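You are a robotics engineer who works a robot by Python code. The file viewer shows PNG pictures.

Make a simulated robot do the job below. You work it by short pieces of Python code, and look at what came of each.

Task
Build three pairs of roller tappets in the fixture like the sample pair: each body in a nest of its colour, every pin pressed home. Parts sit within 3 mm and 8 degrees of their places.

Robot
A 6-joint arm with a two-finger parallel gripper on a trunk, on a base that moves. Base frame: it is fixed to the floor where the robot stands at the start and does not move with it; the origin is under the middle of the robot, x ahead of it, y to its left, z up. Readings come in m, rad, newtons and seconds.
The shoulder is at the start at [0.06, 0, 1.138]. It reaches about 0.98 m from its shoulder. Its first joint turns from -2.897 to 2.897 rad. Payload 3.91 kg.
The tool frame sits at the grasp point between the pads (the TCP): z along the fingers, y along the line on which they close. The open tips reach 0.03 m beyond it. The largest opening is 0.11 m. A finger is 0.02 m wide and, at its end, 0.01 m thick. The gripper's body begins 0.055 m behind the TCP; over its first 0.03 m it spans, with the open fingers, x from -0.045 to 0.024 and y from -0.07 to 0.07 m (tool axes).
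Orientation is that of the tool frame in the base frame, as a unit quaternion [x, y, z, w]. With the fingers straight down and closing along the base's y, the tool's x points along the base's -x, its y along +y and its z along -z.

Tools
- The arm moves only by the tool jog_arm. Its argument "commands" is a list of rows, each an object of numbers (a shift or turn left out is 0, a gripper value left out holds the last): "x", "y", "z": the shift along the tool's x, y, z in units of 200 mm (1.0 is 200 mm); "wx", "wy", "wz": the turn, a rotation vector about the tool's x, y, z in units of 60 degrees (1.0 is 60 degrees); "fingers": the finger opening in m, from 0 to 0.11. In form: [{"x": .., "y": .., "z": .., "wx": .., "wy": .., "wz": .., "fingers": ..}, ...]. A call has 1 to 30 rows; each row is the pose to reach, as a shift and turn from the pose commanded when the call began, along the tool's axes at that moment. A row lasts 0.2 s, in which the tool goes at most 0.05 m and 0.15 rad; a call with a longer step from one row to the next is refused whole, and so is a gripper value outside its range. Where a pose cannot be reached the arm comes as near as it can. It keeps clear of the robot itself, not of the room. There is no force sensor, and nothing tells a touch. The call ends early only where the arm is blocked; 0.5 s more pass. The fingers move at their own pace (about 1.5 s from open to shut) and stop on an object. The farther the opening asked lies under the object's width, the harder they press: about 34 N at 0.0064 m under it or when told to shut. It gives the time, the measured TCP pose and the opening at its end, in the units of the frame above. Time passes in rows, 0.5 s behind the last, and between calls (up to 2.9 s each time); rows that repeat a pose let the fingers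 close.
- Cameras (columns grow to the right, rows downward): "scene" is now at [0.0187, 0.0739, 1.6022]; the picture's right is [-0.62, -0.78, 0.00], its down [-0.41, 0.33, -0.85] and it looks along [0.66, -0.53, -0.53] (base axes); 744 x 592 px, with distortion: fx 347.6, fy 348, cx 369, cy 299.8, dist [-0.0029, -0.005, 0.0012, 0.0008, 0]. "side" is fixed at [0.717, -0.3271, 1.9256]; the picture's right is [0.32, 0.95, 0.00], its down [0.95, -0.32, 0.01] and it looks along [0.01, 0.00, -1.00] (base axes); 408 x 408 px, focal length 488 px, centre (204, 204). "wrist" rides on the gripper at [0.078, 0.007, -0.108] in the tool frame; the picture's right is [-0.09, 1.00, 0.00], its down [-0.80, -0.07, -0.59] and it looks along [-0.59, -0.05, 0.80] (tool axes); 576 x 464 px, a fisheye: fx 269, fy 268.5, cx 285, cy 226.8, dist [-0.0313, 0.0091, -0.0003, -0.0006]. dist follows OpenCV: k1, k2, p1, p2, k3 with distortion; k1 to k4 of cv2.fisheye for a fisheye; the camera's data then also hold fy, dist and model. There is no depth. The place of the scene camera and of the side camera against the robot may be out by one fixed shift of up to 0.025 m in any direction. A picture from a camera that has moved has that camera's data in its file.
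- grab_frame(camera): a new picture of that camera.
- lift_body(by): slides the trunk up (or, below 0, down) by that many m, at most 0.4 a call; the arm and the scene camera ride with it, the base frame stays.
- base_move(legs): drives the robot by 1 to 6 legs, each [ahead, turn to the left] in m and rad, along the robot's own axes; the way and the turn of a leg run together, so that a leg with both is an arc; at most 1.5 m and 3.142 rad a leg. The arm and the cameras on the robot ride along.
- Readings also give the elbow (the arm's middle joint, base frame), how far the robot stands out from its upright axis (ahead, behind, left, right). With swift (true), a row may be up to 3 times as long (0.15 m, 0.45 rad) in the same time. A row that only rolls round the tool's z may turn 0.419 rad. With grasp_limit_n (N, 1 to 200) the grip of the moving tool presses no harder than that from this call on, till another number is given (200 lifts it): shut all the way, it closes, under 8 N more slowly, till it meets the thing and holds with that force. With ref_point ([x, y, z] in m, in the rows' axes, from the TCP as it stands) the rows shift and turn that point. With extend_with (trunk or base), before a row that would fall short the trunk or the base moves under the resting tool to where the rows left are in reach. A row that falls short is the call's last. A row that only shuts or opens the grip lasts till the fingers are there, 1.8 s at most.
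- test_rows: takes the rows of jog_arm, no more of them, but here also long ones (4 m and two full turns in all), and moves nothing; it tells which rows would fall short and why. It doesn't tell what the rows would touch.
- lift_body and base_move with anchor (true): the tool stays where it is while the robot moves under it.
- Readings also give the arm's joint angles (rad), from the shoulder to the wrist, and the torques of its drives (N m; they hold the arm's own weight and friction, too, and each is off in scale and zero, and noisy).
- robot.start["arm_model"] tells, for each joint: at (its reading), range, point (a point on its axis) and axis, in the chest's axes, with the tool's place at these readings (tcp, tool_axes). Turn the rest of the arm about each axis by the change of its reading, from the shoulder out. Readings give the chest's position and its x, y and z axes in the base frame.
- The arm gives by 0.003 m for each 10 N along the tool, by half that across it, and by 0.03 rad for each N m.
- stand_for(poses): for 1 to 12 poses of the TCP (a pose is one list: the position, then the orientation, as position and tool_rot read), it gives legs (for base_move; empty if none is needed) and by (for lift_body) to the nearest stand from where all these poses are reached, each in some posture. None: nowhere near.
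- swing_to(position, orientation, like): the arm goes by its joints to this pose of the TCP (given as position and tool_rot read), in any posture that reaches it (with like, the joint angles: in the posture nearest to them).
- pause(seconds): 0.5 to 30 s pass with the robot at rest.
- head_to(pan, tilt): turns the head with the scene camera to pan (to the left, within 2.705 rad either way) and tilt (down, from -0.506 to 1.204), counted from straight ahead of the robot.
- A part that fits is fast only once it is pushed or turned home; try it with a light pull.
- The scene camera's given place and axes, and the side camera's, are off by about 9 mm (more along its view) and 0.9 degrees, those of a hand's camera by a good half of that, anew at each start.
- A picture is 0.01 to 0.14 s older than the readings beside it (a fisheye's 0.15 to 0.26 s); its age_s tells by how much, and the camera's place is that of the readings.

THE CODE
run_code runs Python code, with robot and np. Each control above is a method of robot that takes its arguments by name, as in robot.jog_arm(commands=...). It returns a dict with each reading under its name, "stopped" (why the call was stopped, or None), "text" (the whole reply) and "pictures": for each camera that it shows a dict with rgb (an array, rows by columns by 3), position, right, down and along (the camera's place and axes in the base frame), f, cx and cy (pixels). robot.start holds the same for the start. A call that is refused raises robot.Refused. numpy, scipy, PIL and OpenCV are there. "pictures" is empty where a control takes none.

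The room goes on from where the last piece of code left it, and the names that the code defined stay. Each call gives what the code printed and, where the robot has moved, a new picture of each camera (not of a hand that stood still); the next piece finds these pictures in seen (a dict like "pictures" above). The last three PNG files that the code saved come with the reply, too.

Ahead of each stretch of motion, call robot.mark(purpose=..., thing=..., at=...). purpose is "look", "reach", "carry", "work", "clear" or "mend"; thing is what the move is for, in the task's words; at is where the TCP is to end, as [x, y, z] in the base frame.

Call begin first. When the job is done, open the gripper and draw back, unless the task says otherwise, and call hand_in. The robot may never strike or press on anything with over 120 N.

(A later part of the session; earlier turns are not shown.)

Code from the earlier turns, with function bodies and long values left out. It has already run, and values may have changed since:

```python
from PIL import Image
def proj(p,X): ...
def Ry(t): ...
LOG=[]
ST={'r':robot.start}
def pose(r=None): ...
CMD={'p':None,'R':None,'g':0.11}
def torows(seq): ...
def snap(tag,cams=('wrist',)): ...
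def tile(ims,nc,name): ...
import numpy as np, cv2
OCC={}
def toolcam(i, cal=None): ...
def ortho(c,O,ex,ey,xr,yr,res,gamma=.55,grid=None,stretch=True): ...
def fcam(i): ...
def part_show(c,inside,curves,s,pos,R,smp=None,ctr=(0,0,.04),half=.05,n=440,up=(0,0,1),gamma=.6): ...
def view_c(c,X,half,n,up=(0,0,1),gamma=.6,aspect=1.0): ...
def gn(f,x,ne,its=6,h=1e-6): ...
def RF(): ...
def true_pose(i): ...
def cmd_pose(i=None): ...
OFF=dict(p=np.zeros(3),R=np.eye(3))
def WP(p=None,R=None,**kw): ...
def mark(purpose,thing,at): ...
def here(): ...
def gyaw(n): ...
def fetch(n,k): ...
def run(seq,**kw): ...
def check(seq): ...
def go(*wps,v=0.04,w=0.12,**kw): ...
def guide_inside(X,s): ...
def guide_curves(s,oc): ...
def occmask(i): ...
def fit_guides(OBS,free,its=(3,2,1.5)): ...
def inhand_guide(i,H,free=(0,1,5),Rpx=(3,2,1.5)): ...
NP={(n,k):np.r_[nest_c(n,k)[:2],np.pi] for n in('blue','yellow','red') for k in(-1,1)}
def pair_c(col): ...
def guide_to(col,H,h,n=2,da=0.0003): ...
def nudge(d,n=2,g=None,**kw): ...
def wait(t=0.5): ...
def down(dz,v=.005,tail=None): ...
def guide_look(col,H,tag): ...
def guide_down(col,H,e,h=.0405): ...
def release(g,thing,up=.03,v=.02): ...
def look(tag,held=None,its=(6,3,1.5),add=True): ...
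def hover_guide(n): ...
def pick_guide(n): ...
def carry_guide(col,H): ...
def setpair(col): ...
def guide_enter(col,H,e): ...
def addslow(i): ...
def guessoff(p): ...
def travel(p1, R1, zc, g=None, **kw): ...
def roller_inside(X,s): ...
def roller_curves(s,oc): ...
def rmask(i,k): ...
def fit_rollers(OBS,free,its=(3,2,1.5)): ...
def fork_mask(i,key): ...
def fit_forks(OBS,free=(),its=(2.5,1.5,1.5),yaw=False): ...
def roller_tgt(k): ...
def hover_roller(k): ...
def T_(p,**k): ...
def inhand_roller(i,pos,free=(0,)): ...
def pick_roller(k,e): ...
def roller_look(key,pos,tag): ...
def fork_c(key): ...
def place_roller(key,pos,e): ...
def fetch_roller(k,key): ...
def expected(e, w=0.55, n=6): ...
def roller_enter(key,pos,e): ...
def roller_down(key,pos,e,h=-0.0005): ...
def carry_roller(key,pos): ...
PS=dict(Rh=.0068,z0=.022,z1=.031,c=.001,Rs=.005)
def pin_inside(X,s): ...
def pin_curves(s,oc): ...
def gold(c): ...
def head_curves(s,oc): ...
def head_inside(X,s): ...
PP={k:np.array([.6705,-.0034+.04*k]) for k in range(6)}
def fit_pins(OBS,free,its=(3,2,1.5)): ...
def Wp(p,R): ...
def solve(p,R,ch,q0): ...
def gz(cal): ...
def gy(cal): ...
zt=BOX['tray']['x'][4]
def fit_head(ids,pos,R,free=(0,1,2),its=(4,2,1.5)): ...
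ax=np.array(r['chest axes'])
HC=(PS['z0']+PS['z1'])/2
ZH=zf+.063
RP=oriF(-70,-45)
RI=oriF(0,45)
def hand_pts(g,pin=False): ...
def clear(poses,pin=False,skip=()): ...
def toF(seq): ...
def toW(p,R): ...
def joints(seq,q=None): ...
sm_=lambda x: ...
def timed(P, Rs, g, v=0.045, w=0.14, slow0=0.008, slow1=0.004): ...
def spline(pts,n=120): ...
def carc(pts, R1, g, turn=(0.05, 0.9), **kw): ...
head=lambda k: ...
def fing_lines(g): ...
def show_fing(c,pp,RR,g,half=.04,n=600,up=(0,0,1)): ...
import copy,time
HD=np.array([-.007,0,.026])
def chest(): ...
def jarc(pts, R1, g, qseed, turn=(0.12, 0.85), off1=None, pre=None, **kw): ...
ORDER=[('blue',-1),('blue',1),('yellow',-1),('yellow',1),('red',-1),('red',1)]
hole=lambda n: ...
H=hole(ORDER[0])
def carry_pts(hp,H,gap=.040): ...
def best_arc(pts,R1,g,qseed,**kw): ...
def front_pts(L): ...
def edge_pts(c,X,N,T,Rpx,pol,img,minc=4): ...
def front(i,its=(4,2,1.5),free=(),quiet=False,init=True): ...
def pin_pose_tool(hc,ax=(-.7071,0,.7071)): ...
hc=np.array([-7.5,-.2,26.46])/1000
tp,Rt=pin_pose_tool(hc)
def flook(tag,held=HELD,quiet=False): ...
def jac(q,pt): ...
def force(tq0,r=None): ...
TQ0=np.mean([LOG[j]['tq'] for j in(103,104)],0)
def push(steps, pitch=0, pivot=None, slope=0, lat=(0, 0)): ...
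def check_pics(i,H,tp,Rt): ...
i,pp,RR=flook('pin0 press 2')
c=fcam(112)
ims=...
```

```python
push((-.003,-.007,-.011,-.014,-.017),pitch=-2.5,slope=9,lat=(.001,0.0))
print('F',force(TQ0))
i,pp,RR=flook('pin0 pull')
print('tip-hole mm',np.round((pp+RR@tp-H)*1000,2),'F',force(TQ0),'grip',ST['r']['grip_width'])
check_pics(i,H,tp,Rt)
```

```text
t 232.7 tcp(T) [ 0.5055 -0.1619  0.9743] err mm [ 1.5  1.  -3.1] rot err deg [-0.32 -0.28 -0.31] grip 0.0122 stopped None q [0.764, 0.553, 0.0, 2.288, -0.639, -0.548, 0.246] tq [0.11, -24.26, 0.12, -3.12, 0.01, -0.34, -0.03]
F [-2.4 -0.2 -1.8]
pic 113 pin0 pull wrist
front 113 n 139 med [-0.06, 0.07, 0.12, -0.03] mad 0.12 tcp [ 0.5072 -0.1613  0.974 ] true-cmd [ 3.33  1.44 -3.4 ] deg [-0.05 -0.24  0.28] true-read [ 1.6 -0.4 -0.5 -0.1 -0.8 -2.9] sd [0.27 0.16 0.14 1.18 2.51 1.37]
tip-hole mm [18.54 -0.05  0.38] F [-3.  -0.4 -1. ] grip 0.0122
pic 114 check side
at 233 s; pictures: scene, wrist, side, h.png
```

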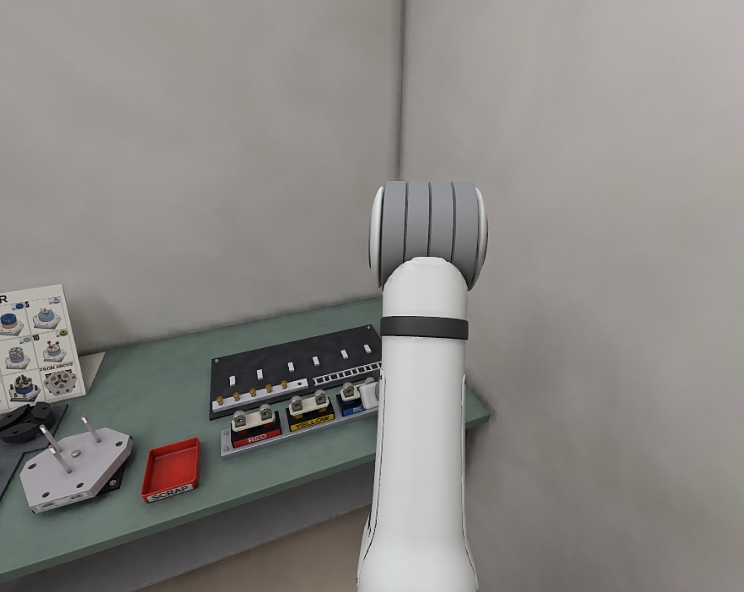

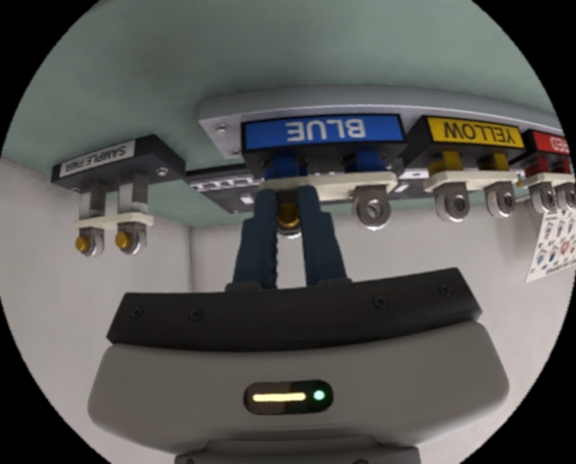

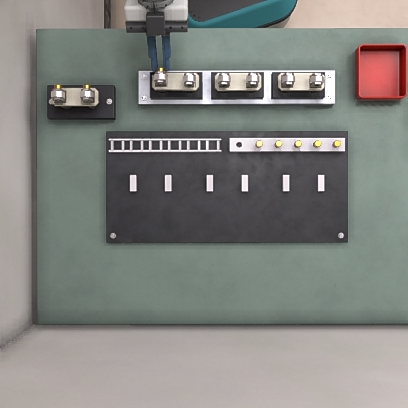

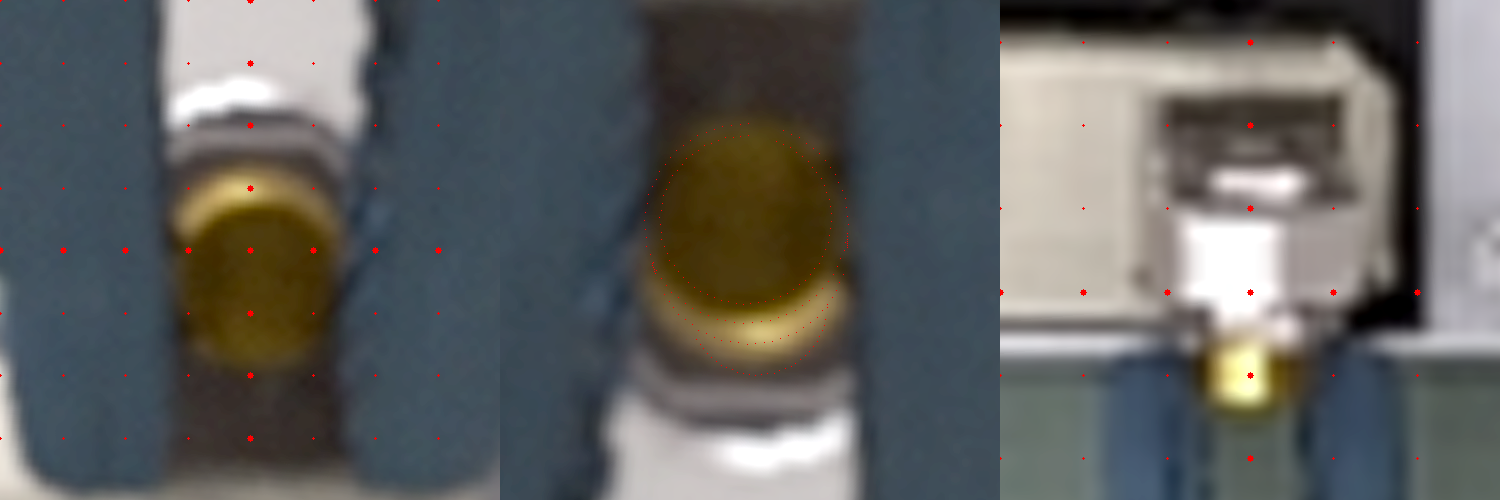

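```python
p_,R_=here();mark('clear','pin',p_+[-.008,0,0])
pc,Rc=cmd_pose()
go(dict(g=.024,n=1),dict(T_(pc+[-.003,0,0]),R=RF()@RI),T_(pc+[-.006,0,0]))
i,pp,RR=flook('pin0 released',None)
ps=snap('check',('side',));j=len(LOG)-1;c=fcam(j)
SP=[(.5778,-.3615),(.5778,-.3055)]
def prof(c,a0,l0,z):
    A=np.arange(-.03,.022,.0001);L=np.linspace(-.004,.004,9);X=np.array([(a0+a,l0+l,z) for a in A for l in L]);uv=proj(c,X).astype(np.float32)
    im=cv2.remap(np.ascontiguousarray(c['rgb']).astype(np.float32),uv[:,0].reshape(len(A),-1),uv[:,1].reshape(len(A),-1),cv2.INTER_CUBIC).mean(1);return A,im
import matplotlib;matplotlib.use('Agg');import matplotlib.pyplot as plt
fig,ax=plt.subplots(2,1,figsize=(12,9))
for (a0,l0),z,nm in((SP[0],ZH+.001,'s0'),(SP[1],ZH+.001,'s1'),((.5508,H[1]),ZH,'mine')):
    A,im=prof(c,a0,l0,z+.011);ax[0].plot(A*1000,im.mean(1),label=nm);A,im=prof(c,a0,l0,z+.005);ax[1].plot(A*1000,(im[:,0]+im[:,1])/2-im[:,2],label=nm)
for a in ax: a.grid();a.legend();a.set_xticks(np.arange(-30,22,2))
fig.savefig('p.png')
ims=[ortho(c,[a,l,z],[0,-1,0],[-1,0,0],(-.025,.025),(-.03,.04),.00012,gamma=1,grid=.005) for a,l,z in((*SP[0],ZH+.001),(*SP[1],ZH+.001),(.5508,H[1],ZH))]
tile(ims,3,'o.png')
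```

```text
t 234.4 tcp(T) [ 0.4977 -0.1618  0.9732] err mm [-0.3  1.1 -4.2] rot err deg [-0.01  0.04 -0.4 ] grip 0.0241 stopped None q [0.768, 0.541, 0.0, 2.302, -0.648, -0.531, 0.248] tq [-0.35, -25.58, 0.02, -4.32, 0.3, -1.25, -0.08]
pic 115 pin0 released wrist
front 115 n 146 med [-0.01, 0.06, 0.03, -0.02] mad 0.10 tcp [ 0.499  -0.1611  0.9739] true-cmd [ 1.16  1.64 -3.49] deg [-0.19 -0.12  0.25] true-read [ 1.4 -0.6  0.4  0.7 -1.3 -1. ] sd [0.28 0.17 0.15 1.18 2.49 1.41]
pic 116 check side
Traceback (most recent call last):
  File "code100", line 10, in <module>
    import matplotlib;matplotlib.use('Agg');import matplotlib.pyplot as plt
    ^^^^^^^^^^^^^^^^^
ModuleNotFoundError: No module named 'matplotlib'
at 235 s; pictures: scene, wrist, side
```

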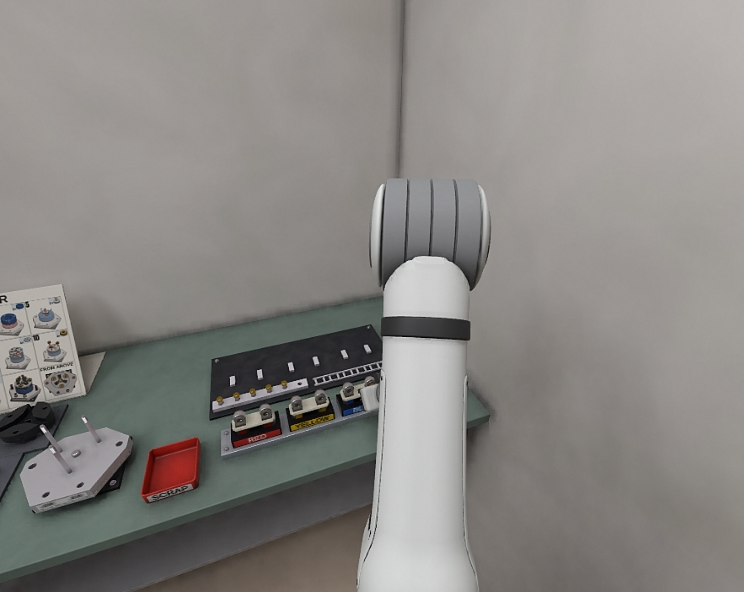

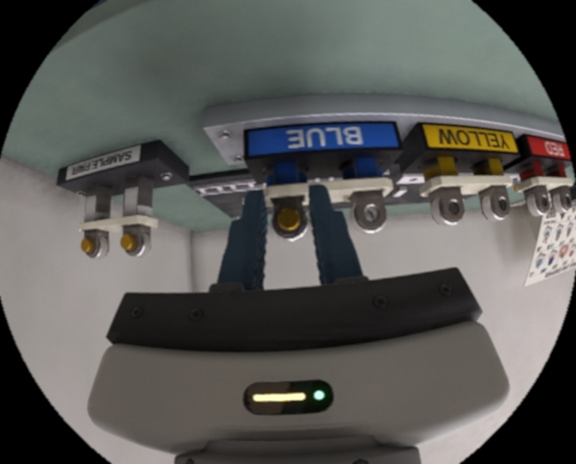

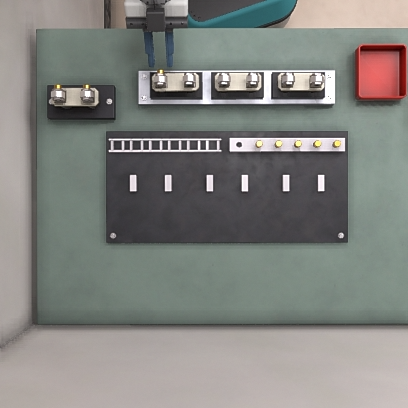

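```python
def plot(curves,name,W_=1300,H_=420):
    pan=[]
    for cs in curves:
        im=np.full((H_,W_,3),255,np.uint8);x0,x1=cs[0][0][0],cs[0][0][-1];lo=min(y.min() for x,y in cs);hi=max(y.max() for x,y in cs)
        for t in np.arange(np.ceil(x0/2)*2,x1,2):
            u=int((t-x0)/(x1-x0)*W_);cv2.line(im,(u,0),(u,H_),(210,210,210));cv2.putText(im,'%d'%t,(u,H_-4),0,.4,(0,0,0))
        for (x,y),col in zip(cs,[(255,0,0),(0,150,0),(0,0,255),(0,0,0),(200,0,200),(0,170,170),(230,140,0),(120,120,120)]):
            cv2.polylines(im,[np.c_[(x-x0)/(x1-x0)*W_,(1-(y-lo)/(hi-lo))*(H_-30)+5].astype(np.int32)],False,col,2)
        pan.append(im)
    Image.fromarray(np.vstack(pan)).save(name)
c=fcam(116);g1=[];g2_=[]
for (a0,l0),z,nm in((SP[0],ZH+.001,'s0'),(SP[1],ZH+.001,'s1'),((.5508,H[1]),ZH,'mine')):
    A,im=prof(c,a0,l0,z+.011);g1.append((A*1000,im.mean(1)));A,im=prof(c,a0,l0,z+.005);g2_.append((A*1000,(im[:,0]+im[:,1])/2-im[:,2]))
plot([g1,g2_],'p.png')
ims=[ortho(c,[a,l,z],[0,-1,0],[-1,0,0],(-.025,.025),(-.03,.04),.00012,gamma=1,grid=.005) for a,l,z in((*SP[0],ZH+.001),(*SP[1],ZH+.001),(.5508,H[1],ZH))]
tile(ims,3,'o.png')
c=fcam(115)
tile([view_c(c,np.array(X),.025,480,(0,0,1),.6)['rgb'] for X in([.567,SP[0][1],ZH],[.567,SP[1][1],ZH],H)],3,'h.png')
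```

```text
at 235 s; pictures: p.png, o.png, h.png
```

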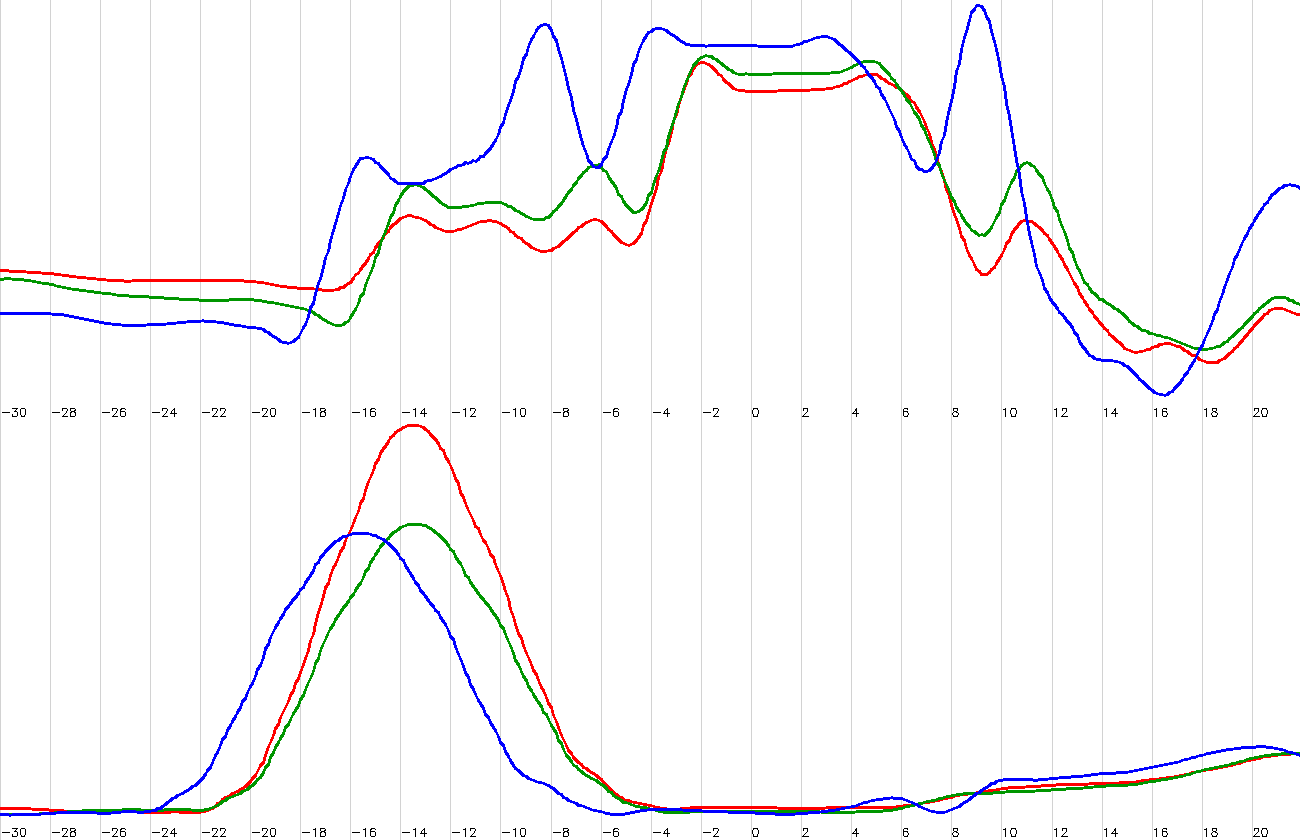

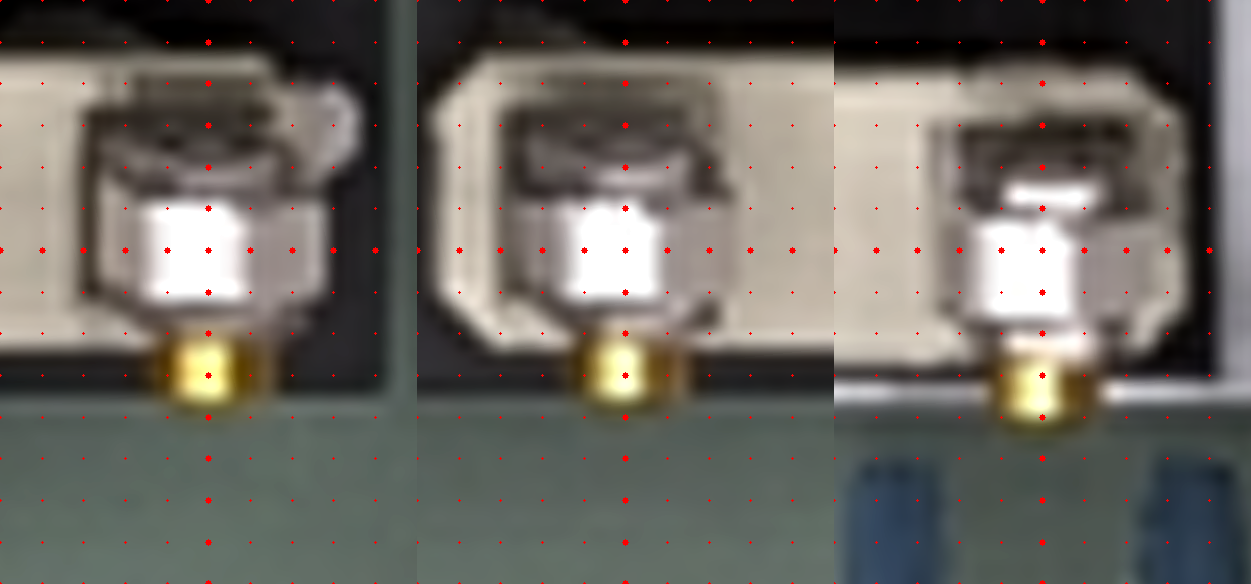

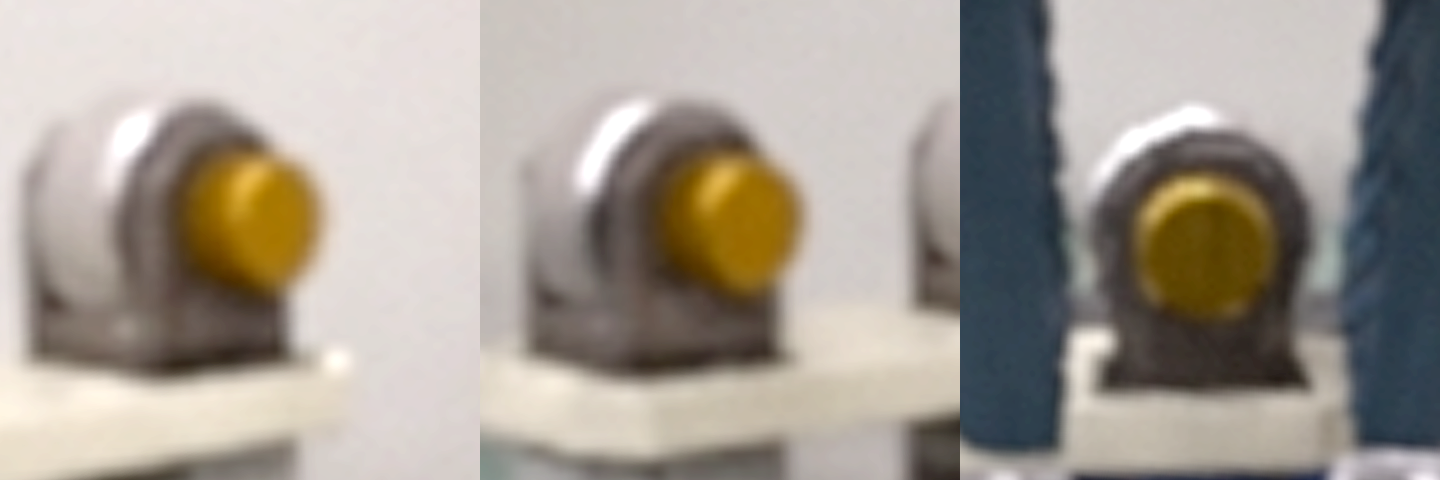

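```python
RPk={k:RP for k in range(6)}
def to_pin(k,dry=False):
    hp=(lambda p,R:p+R@HD)(*here());h=head(k);m=(hp+h)/2
    pts=[hp+[-.003,0,.014],hp+[.004,(h[1]-hp[1])*.06,.052],np.r_[m[0],m[1]-(h[1]-hp[1])*.1,1.036],h+(hp-h)*[.12,.15,0]+[0,0,.098],h+[0,0,.04],h+[0,0,.022],h+[0,0,.014]]
    o=copy.deepcopy(OFF);seq=best_arc(pts,RPk[k],.024,[.5,1.2,0,.84,.64,1.57,.84],off1=POFF,turn=(.10,.88),s0=2.5)
    cl=clear(toF(seq)[1:]);print(cl);t=robot.test_rows(commands=torows(seq))['text']
    if dry or not t.startswith('every row') or min([v[0] for v in cl.values()]+[99])<10: OFF.update(o);print(t,np.round(joints(seq),2));raise RuntimeError('not run')
    mark('reach','pin',h-RPk[k]@HD);run(seq)
    i,pp,RR=look('pin%d above'%k,add=False)
    pos,sd,ims=fit_head([i],np.r_[PP[k],zt],np.eye(3),free=(0,1));print('pin',pos,'shift',np.round((pos[:2]-PP[k])*1000,2),'err',np.round((pp+RR@HD-h)*1000,2));PP[k]=pos[:2].copy()
    tile(ims,1,'h.png');return i
POFF=(-.0003,.0026,-.0035)
to_pin(1)
```

```text
rows 21 min q6 0.035 end q [0.49 1.2  0.   0.88 0.67 1.53 0.87]
{('fing', 'forks'): (26, 0), ('fing', 'strip'): (24, 19)}
t 239.5 tcp(T) [0.6746 0.0232 0.9505] err mm [-0.7  1.7 -5.2] rot err deg [ 0.04 -0.1  -0.24] grip 0.0241 stopped None q [0.483, 1.201, 0.0, 0.888, 0.665, 1.517, 0.857] tq [-0.35, -42.45, 0.14, -7.08, 0.65, 0.64, -0.05]
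pic 117 pin1 above wrist
loc 117 n 347 med 0.11 tcp [0.6746 0.0249 0.9507] true-cmd mm [-0.76  3.4  -5.01] deg [-0.05 -0.2   0.22] true-read [ 0.1  1.2 -0.   1.  -0.   0.2] sd [0.08 0.09 0.11]
pin [0.6703 0.0369 0.8878] shift [-0.18  0.12] err [-0.43  0.76 12.47]
at 240 s; pictures: scene, wrist, side, h.png
```

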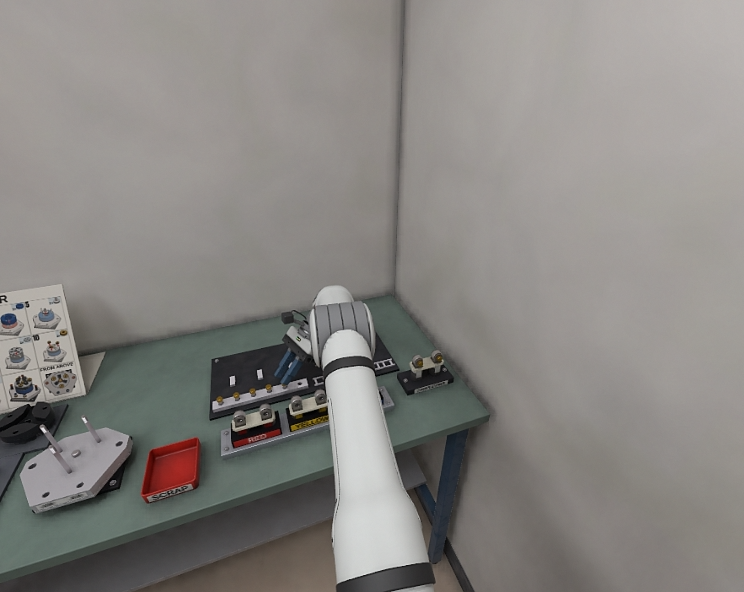

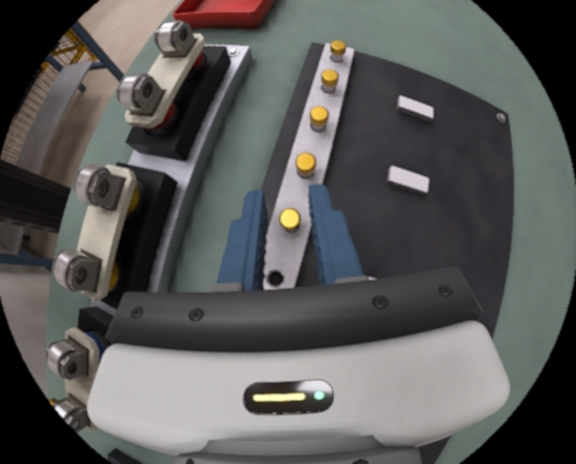

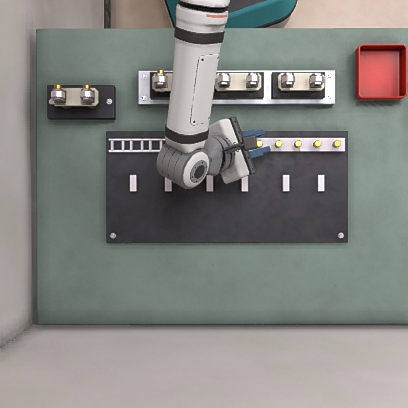

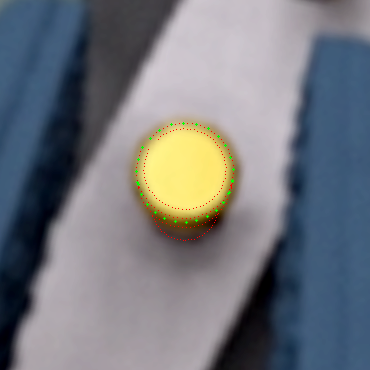

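```python
UP=.0007
def pick_pin(k,base=None):
    global hc,tp,Rt
    R=RPk[k];h=head(k)+[0,0,UP];base=np.array([0,.0026,-.0033]) if base is None else np.array(base)
    OFF['p']=OFF['p']+.55*(base-OFF['p']);OFF['R']=np.eye(3)
    go(WP(h-R@HD+[0,0,.006],R),WP(h-R@HD+[0,0,.0015],R),WP(h-R@HD,R))
    i,pp,RR=look('pin%d at'%k,add=False);e=pp+RR@HD-h;print('err',np.round(e*1000,2));PICKOFF.append(OFF['p'].copy())
    assert np.abs(e).max()<.004
    pc,Rc=cmd_pose();w=[T_(pc-e)] if (np.abs(e)>[.0008,.0008,.0005]).any() else []
    go(*w,dict(g=0.0,n=2));OCC.pop('pin%d'%k,None)
    i,pp,RR=look('pin%d gripped'%k,None,add=False)
    cs=fcam(i);pos=fit_top(i,np.r_[PP[k],zt]);hc=RR.T@(pos+[0,0,HC]-pp);ax=RR.T@[0,0,-1.];ax[1]=0
    print('grip',ST['r']['grip_width'],'head in tool',np.round(hc*1000,2),'pin moved',np.round((pos[:2]-PP[k])*1000,2));tp,Rt=pin_pose_tool(hc,ax)
    tile([part_show(toolcam(i),pin_inside,pin_curves,PS,tp,Rt,None,(0,0,.022),.016,500,(1,0,0),gamma=.6)],1,'h.png')
    assert .011<ST['r']['grip_width']<.0135
    return i
def fit_top(i,pos,r0=.0059):
    # centre of the bright top of a standing pin's head
    c=fcam(i);t=np.radians(np.arange(0,360,12));N=np.c_[np.cos(t),np.sin(t),0*t];T=np.c_[-np.sin(t),np.cos(t),0*t];pos=np.array(pos,float);img=gold(c)[...,0]+.5*c['rgb'][...,1].astype(float);r=r0
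    for R_ in(3,2,1.5):
        X=lambda x:pos+[x[0],x[1],PS['z1']-.0005]+N*(r+x[2]);uv,nr,ok=edge_pts(c,X(np.zeros(3)),N,T,R_,-1,img,8)
        x,sd=gn(lambda x:np.r_[((proj(c,X(x))-uv)*nr).sum(1)[ok]/.3,x/.003],np.zeros(3),ok.sum());pos[:2]+=x[:2];r+=x[2]
    return pos
PICKOFF=[]
print('test on earlier pictures',fit_top(99,np.r_[PP[0],zt]),fit_top(100,np.r_[PP[0],zt]),PP[0],fit_top(117,np.r_[PP[1],zt]),PP[1])
pick_pin(1)
```

```text
test on earlier pictures [ 0.6703 -0.0035  0.8878] [ 0.6705 -0.0034  0.8878] [ 0.6702 -0.0032] [0.6704 0.0366 0.8878] [0.6703 0.0369]
t 241.0 tcp(T) [0.6754 0.0233 0.9374] err mm [ 0.2  2.  -5.6] rot err deg [-0.03 -0.18 -0.27] grip 0.0241 stopped None q [0.483, 1.223, 0.0, 0.878, 0.665, 1.508, 0.85] tq [-0.13, -42.69, 0.02, -7.13, 0.67, 0.76, -0.04]
pic 118 pin1 at wrist
loc 118 n 360 med 0.09 tcp [0.6751 0.0251 0.9382] true-cmd mm [-0.05  3.78 -4.75] deg [-0.08 -0.21  0.24] true-read [-0.1  1.1 -0.   0.9  0.3  1.3] sd [0.07 0.08 0.1 ]
err [ 0.32  0.77 -0.71]
t 242.5 tcp(T) [0.6743 0.0223 0.94  ] err mm [-0.6  1.8 -3.7] rot err deg [-0.03 -0.18 -0.27] grip 0.0121 stopped None q [0.483, 1.222, 0.0, 0.878, 0.665, 1.51, 0.852] tq [-0.11, -42.23, 0.04, -7.42, 0.73, 0.79, -0.06]
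pic 119 pin1 gripped wrist
loc 119 n 345 med 0.10 tcp [0.6753 0.0243 0.9397] true-cmd mm [ 0.39  3.74 -4.03] deg [-0.09 -0.2   0.24] true-read [ 1.1  1.1 -0.2  0.9  0.1  1.2] sd [0.08 0.09 0.1 ]
grip 0.0121 head in tool [-7.93 -0.19 27.07] pin moved [ 0.23 -0.02]
at 243 s; pictures: scene, wrist, side, h.png
```

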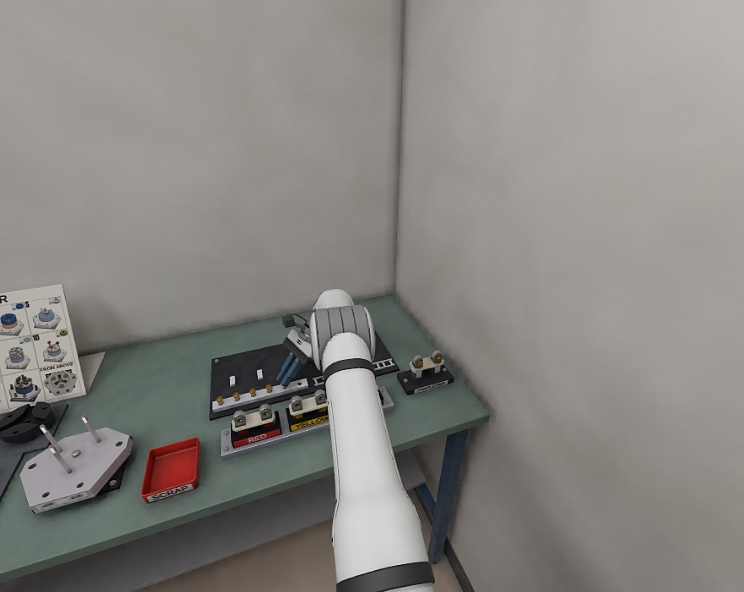

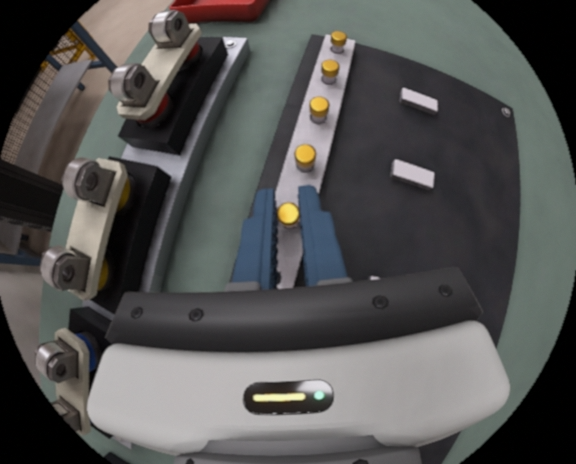

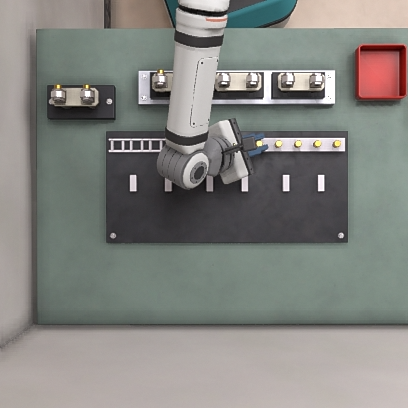

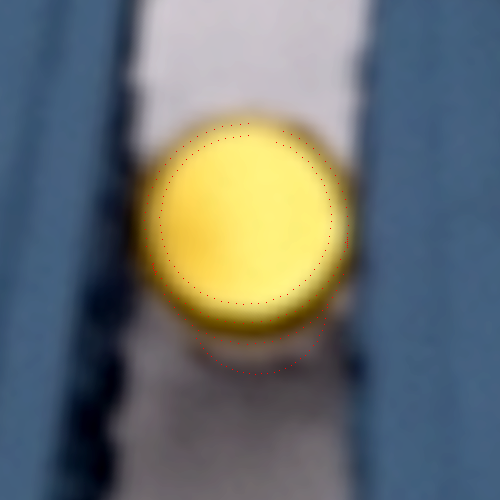

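```python
def to_hole(n,off1,dry=False):
    global H
    H=hole(n);hp=(lambda p,R:p+R@HD)(*here());e=H+[-.005,0,-.0002]-RI@(tp-HD);m=(hp+e)/2
    pts=[hp+[0,0,.02],hp+[0,0,.04],hp+(e-hp)*[.12,.15,0]+[0,0,.098],np.r_[m[0],m[1]+(e[1]-hp[1])*.1,1.038],np.r_[e[0]+.002,e[1]+(hp[1]-e[1])*.06,1.016],e+[-.015,0,.018],e+[-.013,0,.004],e+[-.009,0,0]]
    o=copy.deepcopy(OFF);seq=best_arc(pts,RI,0.0,[.5,.5,0,2.4,-.3,-.56,0],off1=off1,slow1=.008)
    for x in(-.005,-.002,0): seq.append((*toW(e+[x,0,0]-RI@HD,RI),0.0))
    cl=clear(toF(seq)[3:-4],True);print(cl);t=robot.test_rows(commands=torows(seq))['text']
    if dry or not t.startswith('every row') or min([v[0] for v in cl.values()]+[99])<12: OFF.update(o);print(t,np.round(joints(seq),2));raise RuntimeError('not run')
    mark('carry','pin',H-[.0045,0,0]-RI@HD);run(seq)
    i,pp,RR=flook('pin at mouth');print('tip-hole mm',np.round((pp+RR@tp-H)*1000,2),'grip',ST['r']['grip_width']);check_pics(i,H,tp,Rt);return i
ims=[ortho(fcam(115),hole(n),[0,-1,0],[0,0,-1],(-.016,.016),(-.016,.02),.00008,gamma=.7,grid=.005) for n in ORDER[1:4]]
tile(ims,3,'o.png')
to_hole(ORDER[1],(.001,.0017,-.0036))
```

```text
rows 22 min q6 0.033 end q [ 0.65  0.49  0.    2.43 -0.44 -0.58  0.13]
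{('pin', 'forks'): (19, 17), ('pin', 'guides'): (29, 17)}
t 248.3 tcp(T) [ 0.4818 -0.1054  0.975 ] err mm [ 0.2  1.7 -3.3] rot err deg [-0.27  0.24 -0.19] grip 0.0121 stopped None q [0.644, 0.499, 0.0, 2.405, -0.438, -0.562, 0.145] tq [-0.32, -23.23, 0.16, -4.18, 0.18, -1.2, 0.0]
pic 120 pin at mouth wrist
front 120 n 191 med [-0.08, -0.01, -0.02, -0.29] mad 0.12 tcp [ 0.4826 -0.1056  0.9747] true-cmd [ 1.09  1.31 -3.59] deg [0.14 0.11 0.25] true-read [ 1.1 -0.7 -0.7  1.  -0.6 -1.1] sd [0.24 0.17 0.15 1.05 2.54 1.1 ]
tip-hole mm [-4.93 -0.13 -0.29] grip 0.0121
pic 121 check side
at 249 s; pictures: scene, wrist, side, o.png, h.png
```

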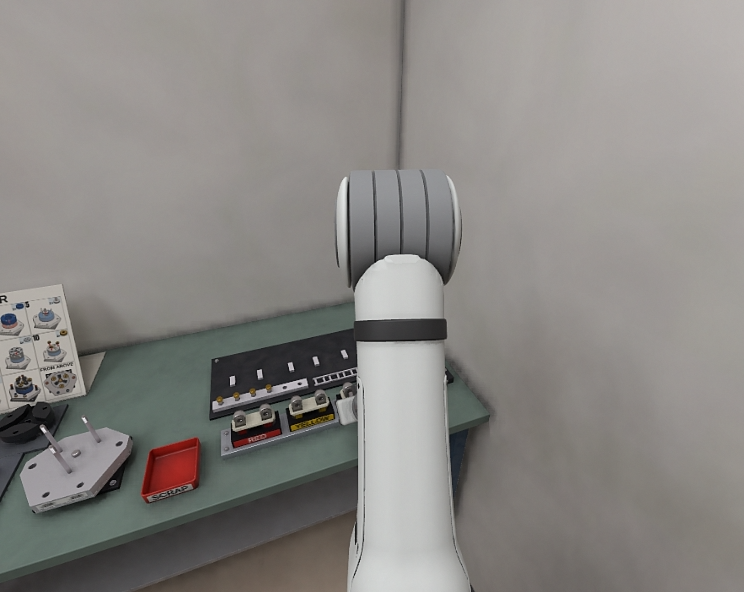

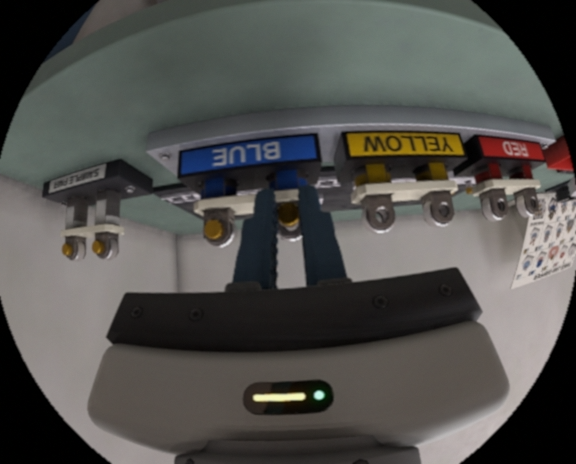

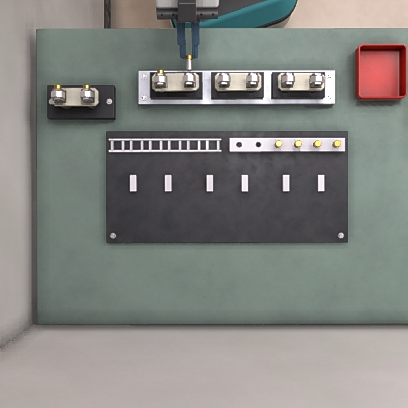

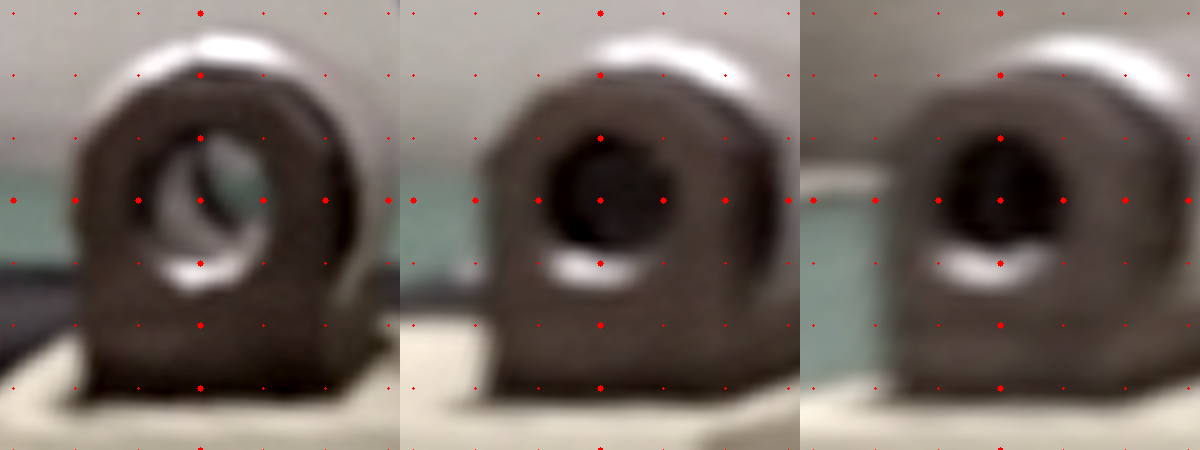

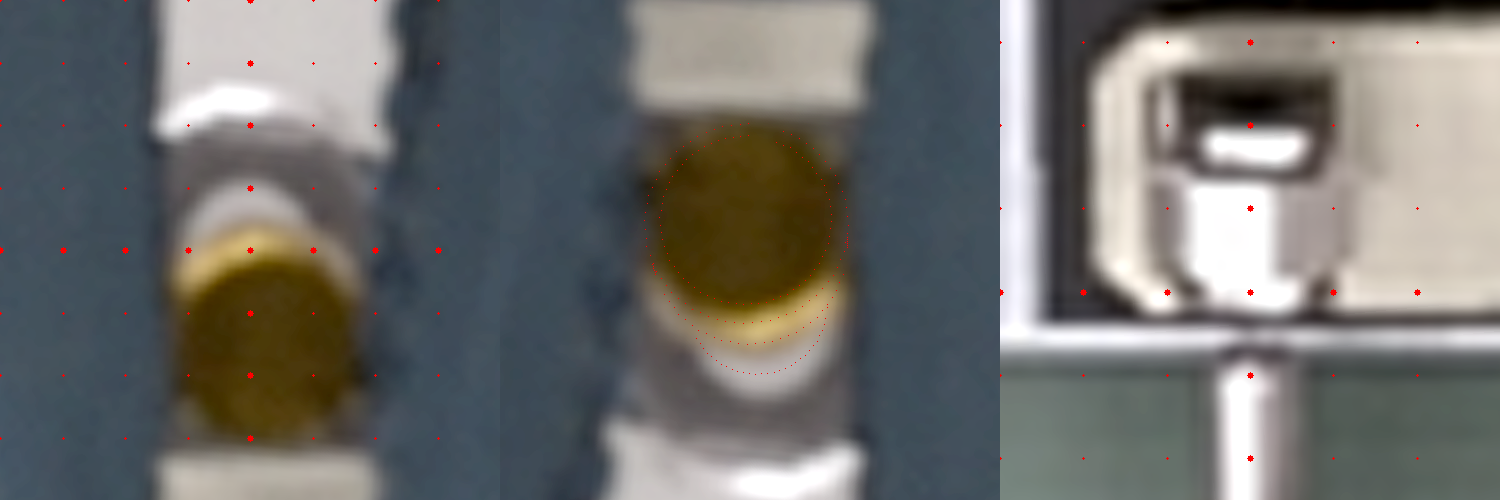

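```python
def headcmp(ids,name='h.png'):
    ims=[]
    for i in ids:
        im=ortho(toolcam(i),np.array([-.0075,0,.0265])-.004*np.array([-.7071,0,.7071]),[0,-1,0],[.7071,0,.7071],(-.011,.011),(-.013,.009),.00006,gamma=.7,grid=.002)[:366,:366];ims.append(im)
    tile(ims,4,name)
headcmp([100,101,104,105,119,120])
```

```text
at 249 s; pictures: h.png
```

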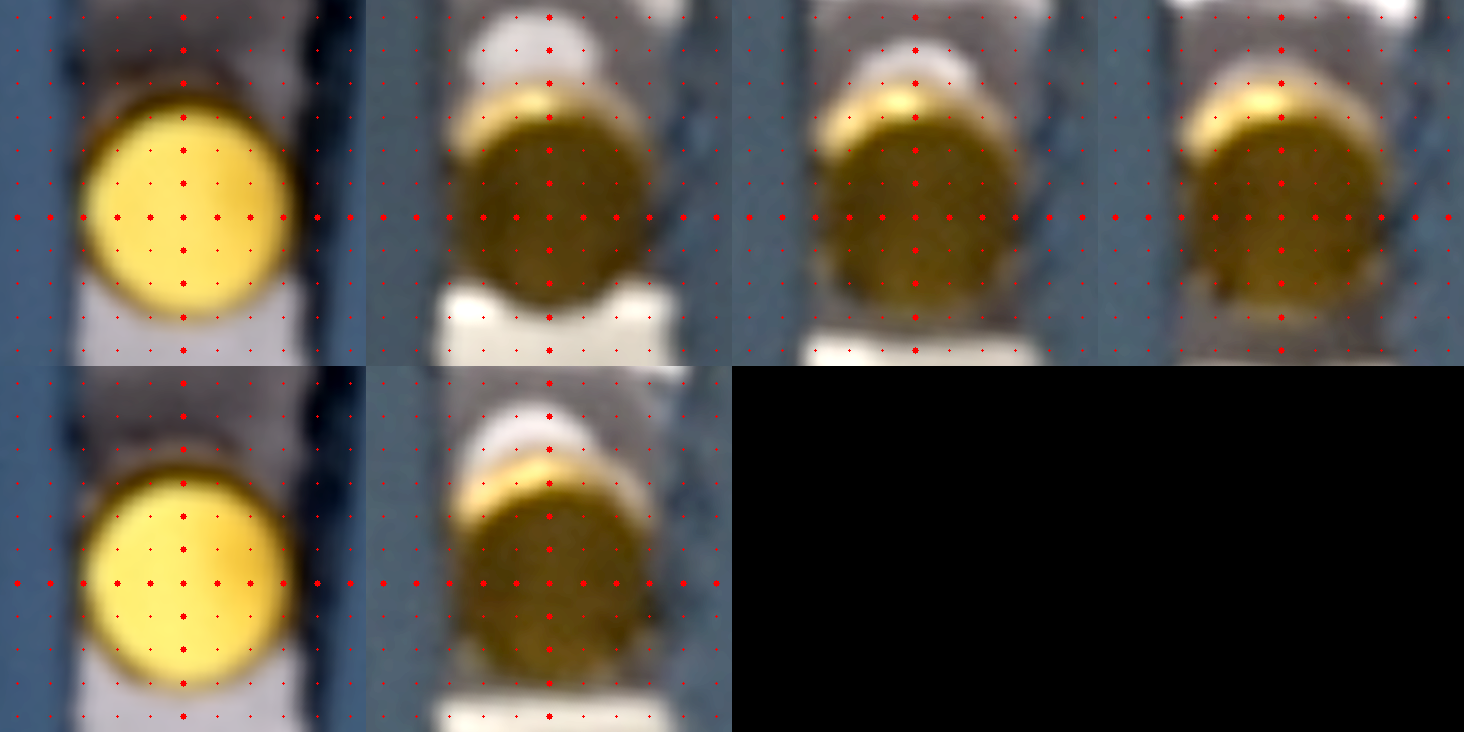

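```python
def stroke(rows,pivot=None):
    # rows: (da,dl,dz,pitch) of the pin's tip from where it is commanded now
    pc,Rc=cmd_pose();pivot=tp if pivot is None else pivot;W_=[]
    for r in rows:
        R=Ry(np.radians(r[3]))@Rc;W_.append(dict(T_(pc+Rc@pivot+np.array(r[:3])-R@pivot),R=RF()@R,**({'g':r[4]} if len(r)>4 else {})))
    return go(*W_)
def lag():
    p,R=pose(ST['r']);return RF().T@(p-CMD['p'])
def insert(i,dl=0.,dz=0.):
    global TQ0
    pp,RR=true_pose(i);e=pp+RR@tp-H-[0,dl,dz];TQ0=LOG[i]['tq'];l0=lag();cl,cz=-e[1],-e[2]-.0002;a0=-e[0]
    mark('work','pin',H-[.0045,0,0]-RI@HD)
    stroke([(a0*.4,cl*.8,cz*.8,0),(a0*.8,cl,cz,0),(a0+.001,cl,cz,0),(a0+.004,cl,cz,0),(a0+.008,cl,cz,0),(a0+.012,cl,cz,0)])
    F=force(TQ0);d=lag()-l0;print('half in: F',F,'lag',np.round(d*1000,1))
    if F[0]>7 or d[0]<-.004:
        i,pp,RR=flook('pin resists');print('tip-hole mm',np.round((pp+RR@tp-H)*1000,2));check_pics(i,H,tp,Rt);raise RuntimeError('resists early')
    stroke([(.002,0,-.0001,.7),(.005,0,-.0002,1.5),(.008,0,-.0003,1.5),(.011,-.0001,-.0006,1.5),(.014,-.0002,-.0011,1.5),(.017,-.0003,-.0017,1.5),(.020,-.0004,-.0024,1.5),(.022,-.0005,-.0028,1.5)])
    F=force(TQ0);i,pp,RR=flook('pin pressed');print('pressed: tip-hole mm',np.round((pp+RR@tp-H)*1000,2),'F',F,force(TQ0),'grip',ST['r']['grip_width']);check_pics(i,H,tp,Rt);return i
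insert(120,dl=.0002)
```

```text
t 250.9 tcp(T) [ 0.4986 -0.1069  0.9762] err mm [ 0.  -0.1 -2.2] rot err deg [-0.09  0.09  0.  ] grip 0.0121 stopped None q [0.632, 0.517, 0.0, 2.36, -0.438, -0.538, 0.161] tq [-0.59, -22.18, 0.11, -4.39, 0.28, -1.25, -0.08]
half in: F [ 2.9 -0.  -3.2] lag [-0.1 -1.8  0.8]
t 252.8 tcp(T) [ 0.5132 -0.1061  0.9777] err mm [-7.7  1.2  0.7] rot err deg [-0.2   0.37 -0.07] grip 0.0121 stopped None q [0.613, 0.529, 0.0, 2.299, -0.463, -0.457, 0.208] tq [-1.84, -20.85, 0.13, -9.82, 0.38, -2.72, 0.02]
pic 122 pin pressed wrist
front 122 n 166 med [-0.07, 0.03, 0.03, -0.32] mad 0.11 tcp [ 0.5145 -0.1053  0.9759] true-cmd [-6.29  1.75 -1.07] deg [0.11 0.29 0.06] true-read [ 0.9 -0.4 -1.1  0.2 -0.4 -2.4] sd [0.21 0.14 0.1  1.12 2.41 1.13]
pressed: tip-hole mm [26.57 -0.03 -0.64] F [ 18.8  -0.2 -10.4] [16.3 -0.2 -7.2] grip 0.0121
pic 123 check side
at 254 s; pictures: scene, wrist, side, h.png
```

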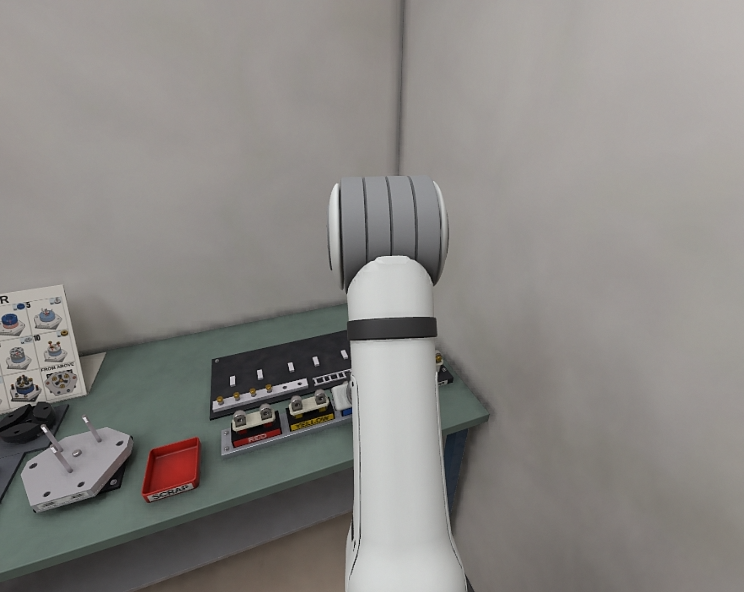

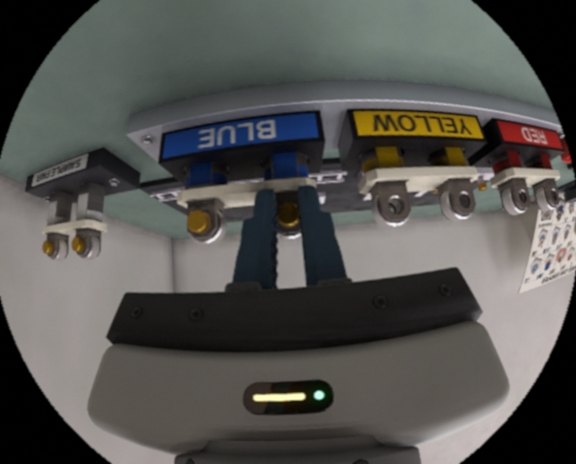

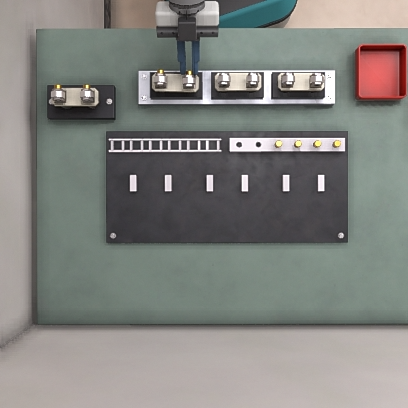

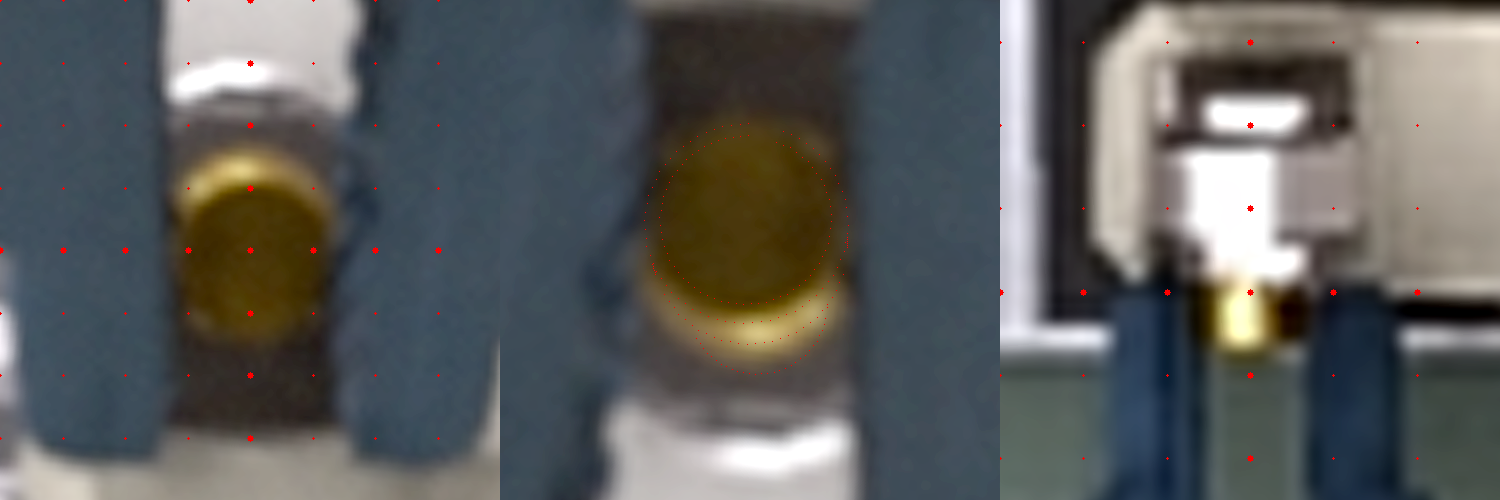

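```python
def depth(j,a0,l0,z=ZH,show=None):
    c=fcam(j);A,im=prof(c,a0,l0,z+.011);g=im.mean(1);A2,im2=prof(c,a0,l0,z+.005);y=(im2[:,0]+im2[:,1])/2-im2[:,2]
    m=A2<-.002;y0=np.where(m,np.clip(y-.3*y[m].max(),0,None),0);hc_=(A2*y0).sum()/y0.sum()
    w=(A>hc_+.0225)&(A<hc_+.030);k=np.where(w)[0][g[w].argmax()];kk=np.arange(k-22,k+23);ww=np.clip(g[kk]-(g[k]-.45*(g[k]-g[kk].min())),0,None);rear=(A[kk]*ww).sum()/ww.sum()
    if show is not None: show[0].append(((A-hc_)*1000,g));show[1].append(((A2-hc_)*1000,y))
    return round(hc_*1000,2),round(rear*1000,2),round((rear-hc_)*1000,2)
sh=[[],[]]
print('sample',depth(123,*SP[0],ZH+.001),depth(123,*SP[1],ZH+.001))
print('pin0 pressed',depth(112,.5504,-.1612,show=sh),'rest',depth(116,.5504,-.1612,show=sh),'now',depth(123,.5504,-.1612),'pin1 pressed',depth(123,.5504,-.1054,show=sh))
plot(sh,'p.png');headcmp([111,122,119,120])
```

```text
sample (np.float64(-13.42), np.float64(11.11), np.float64(24.53)) (np.float64(-13.3), np.float64(11.05), np.float64(24.35))
pin0 pressed (np.float64(-12.49), np.float64(12.65), np.float64(25.14)) rest (np.float64(-15.17), np.float64(9.49), np.float64(24.66)) now (np.float64(-15.17), np.float64(9.49), np.float64(24.66)) pin1 pressed (np.float64(-12.79), np.float64(12.63), np.float64(25.42))
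at 254 s; pictures: p.png, h.png
```

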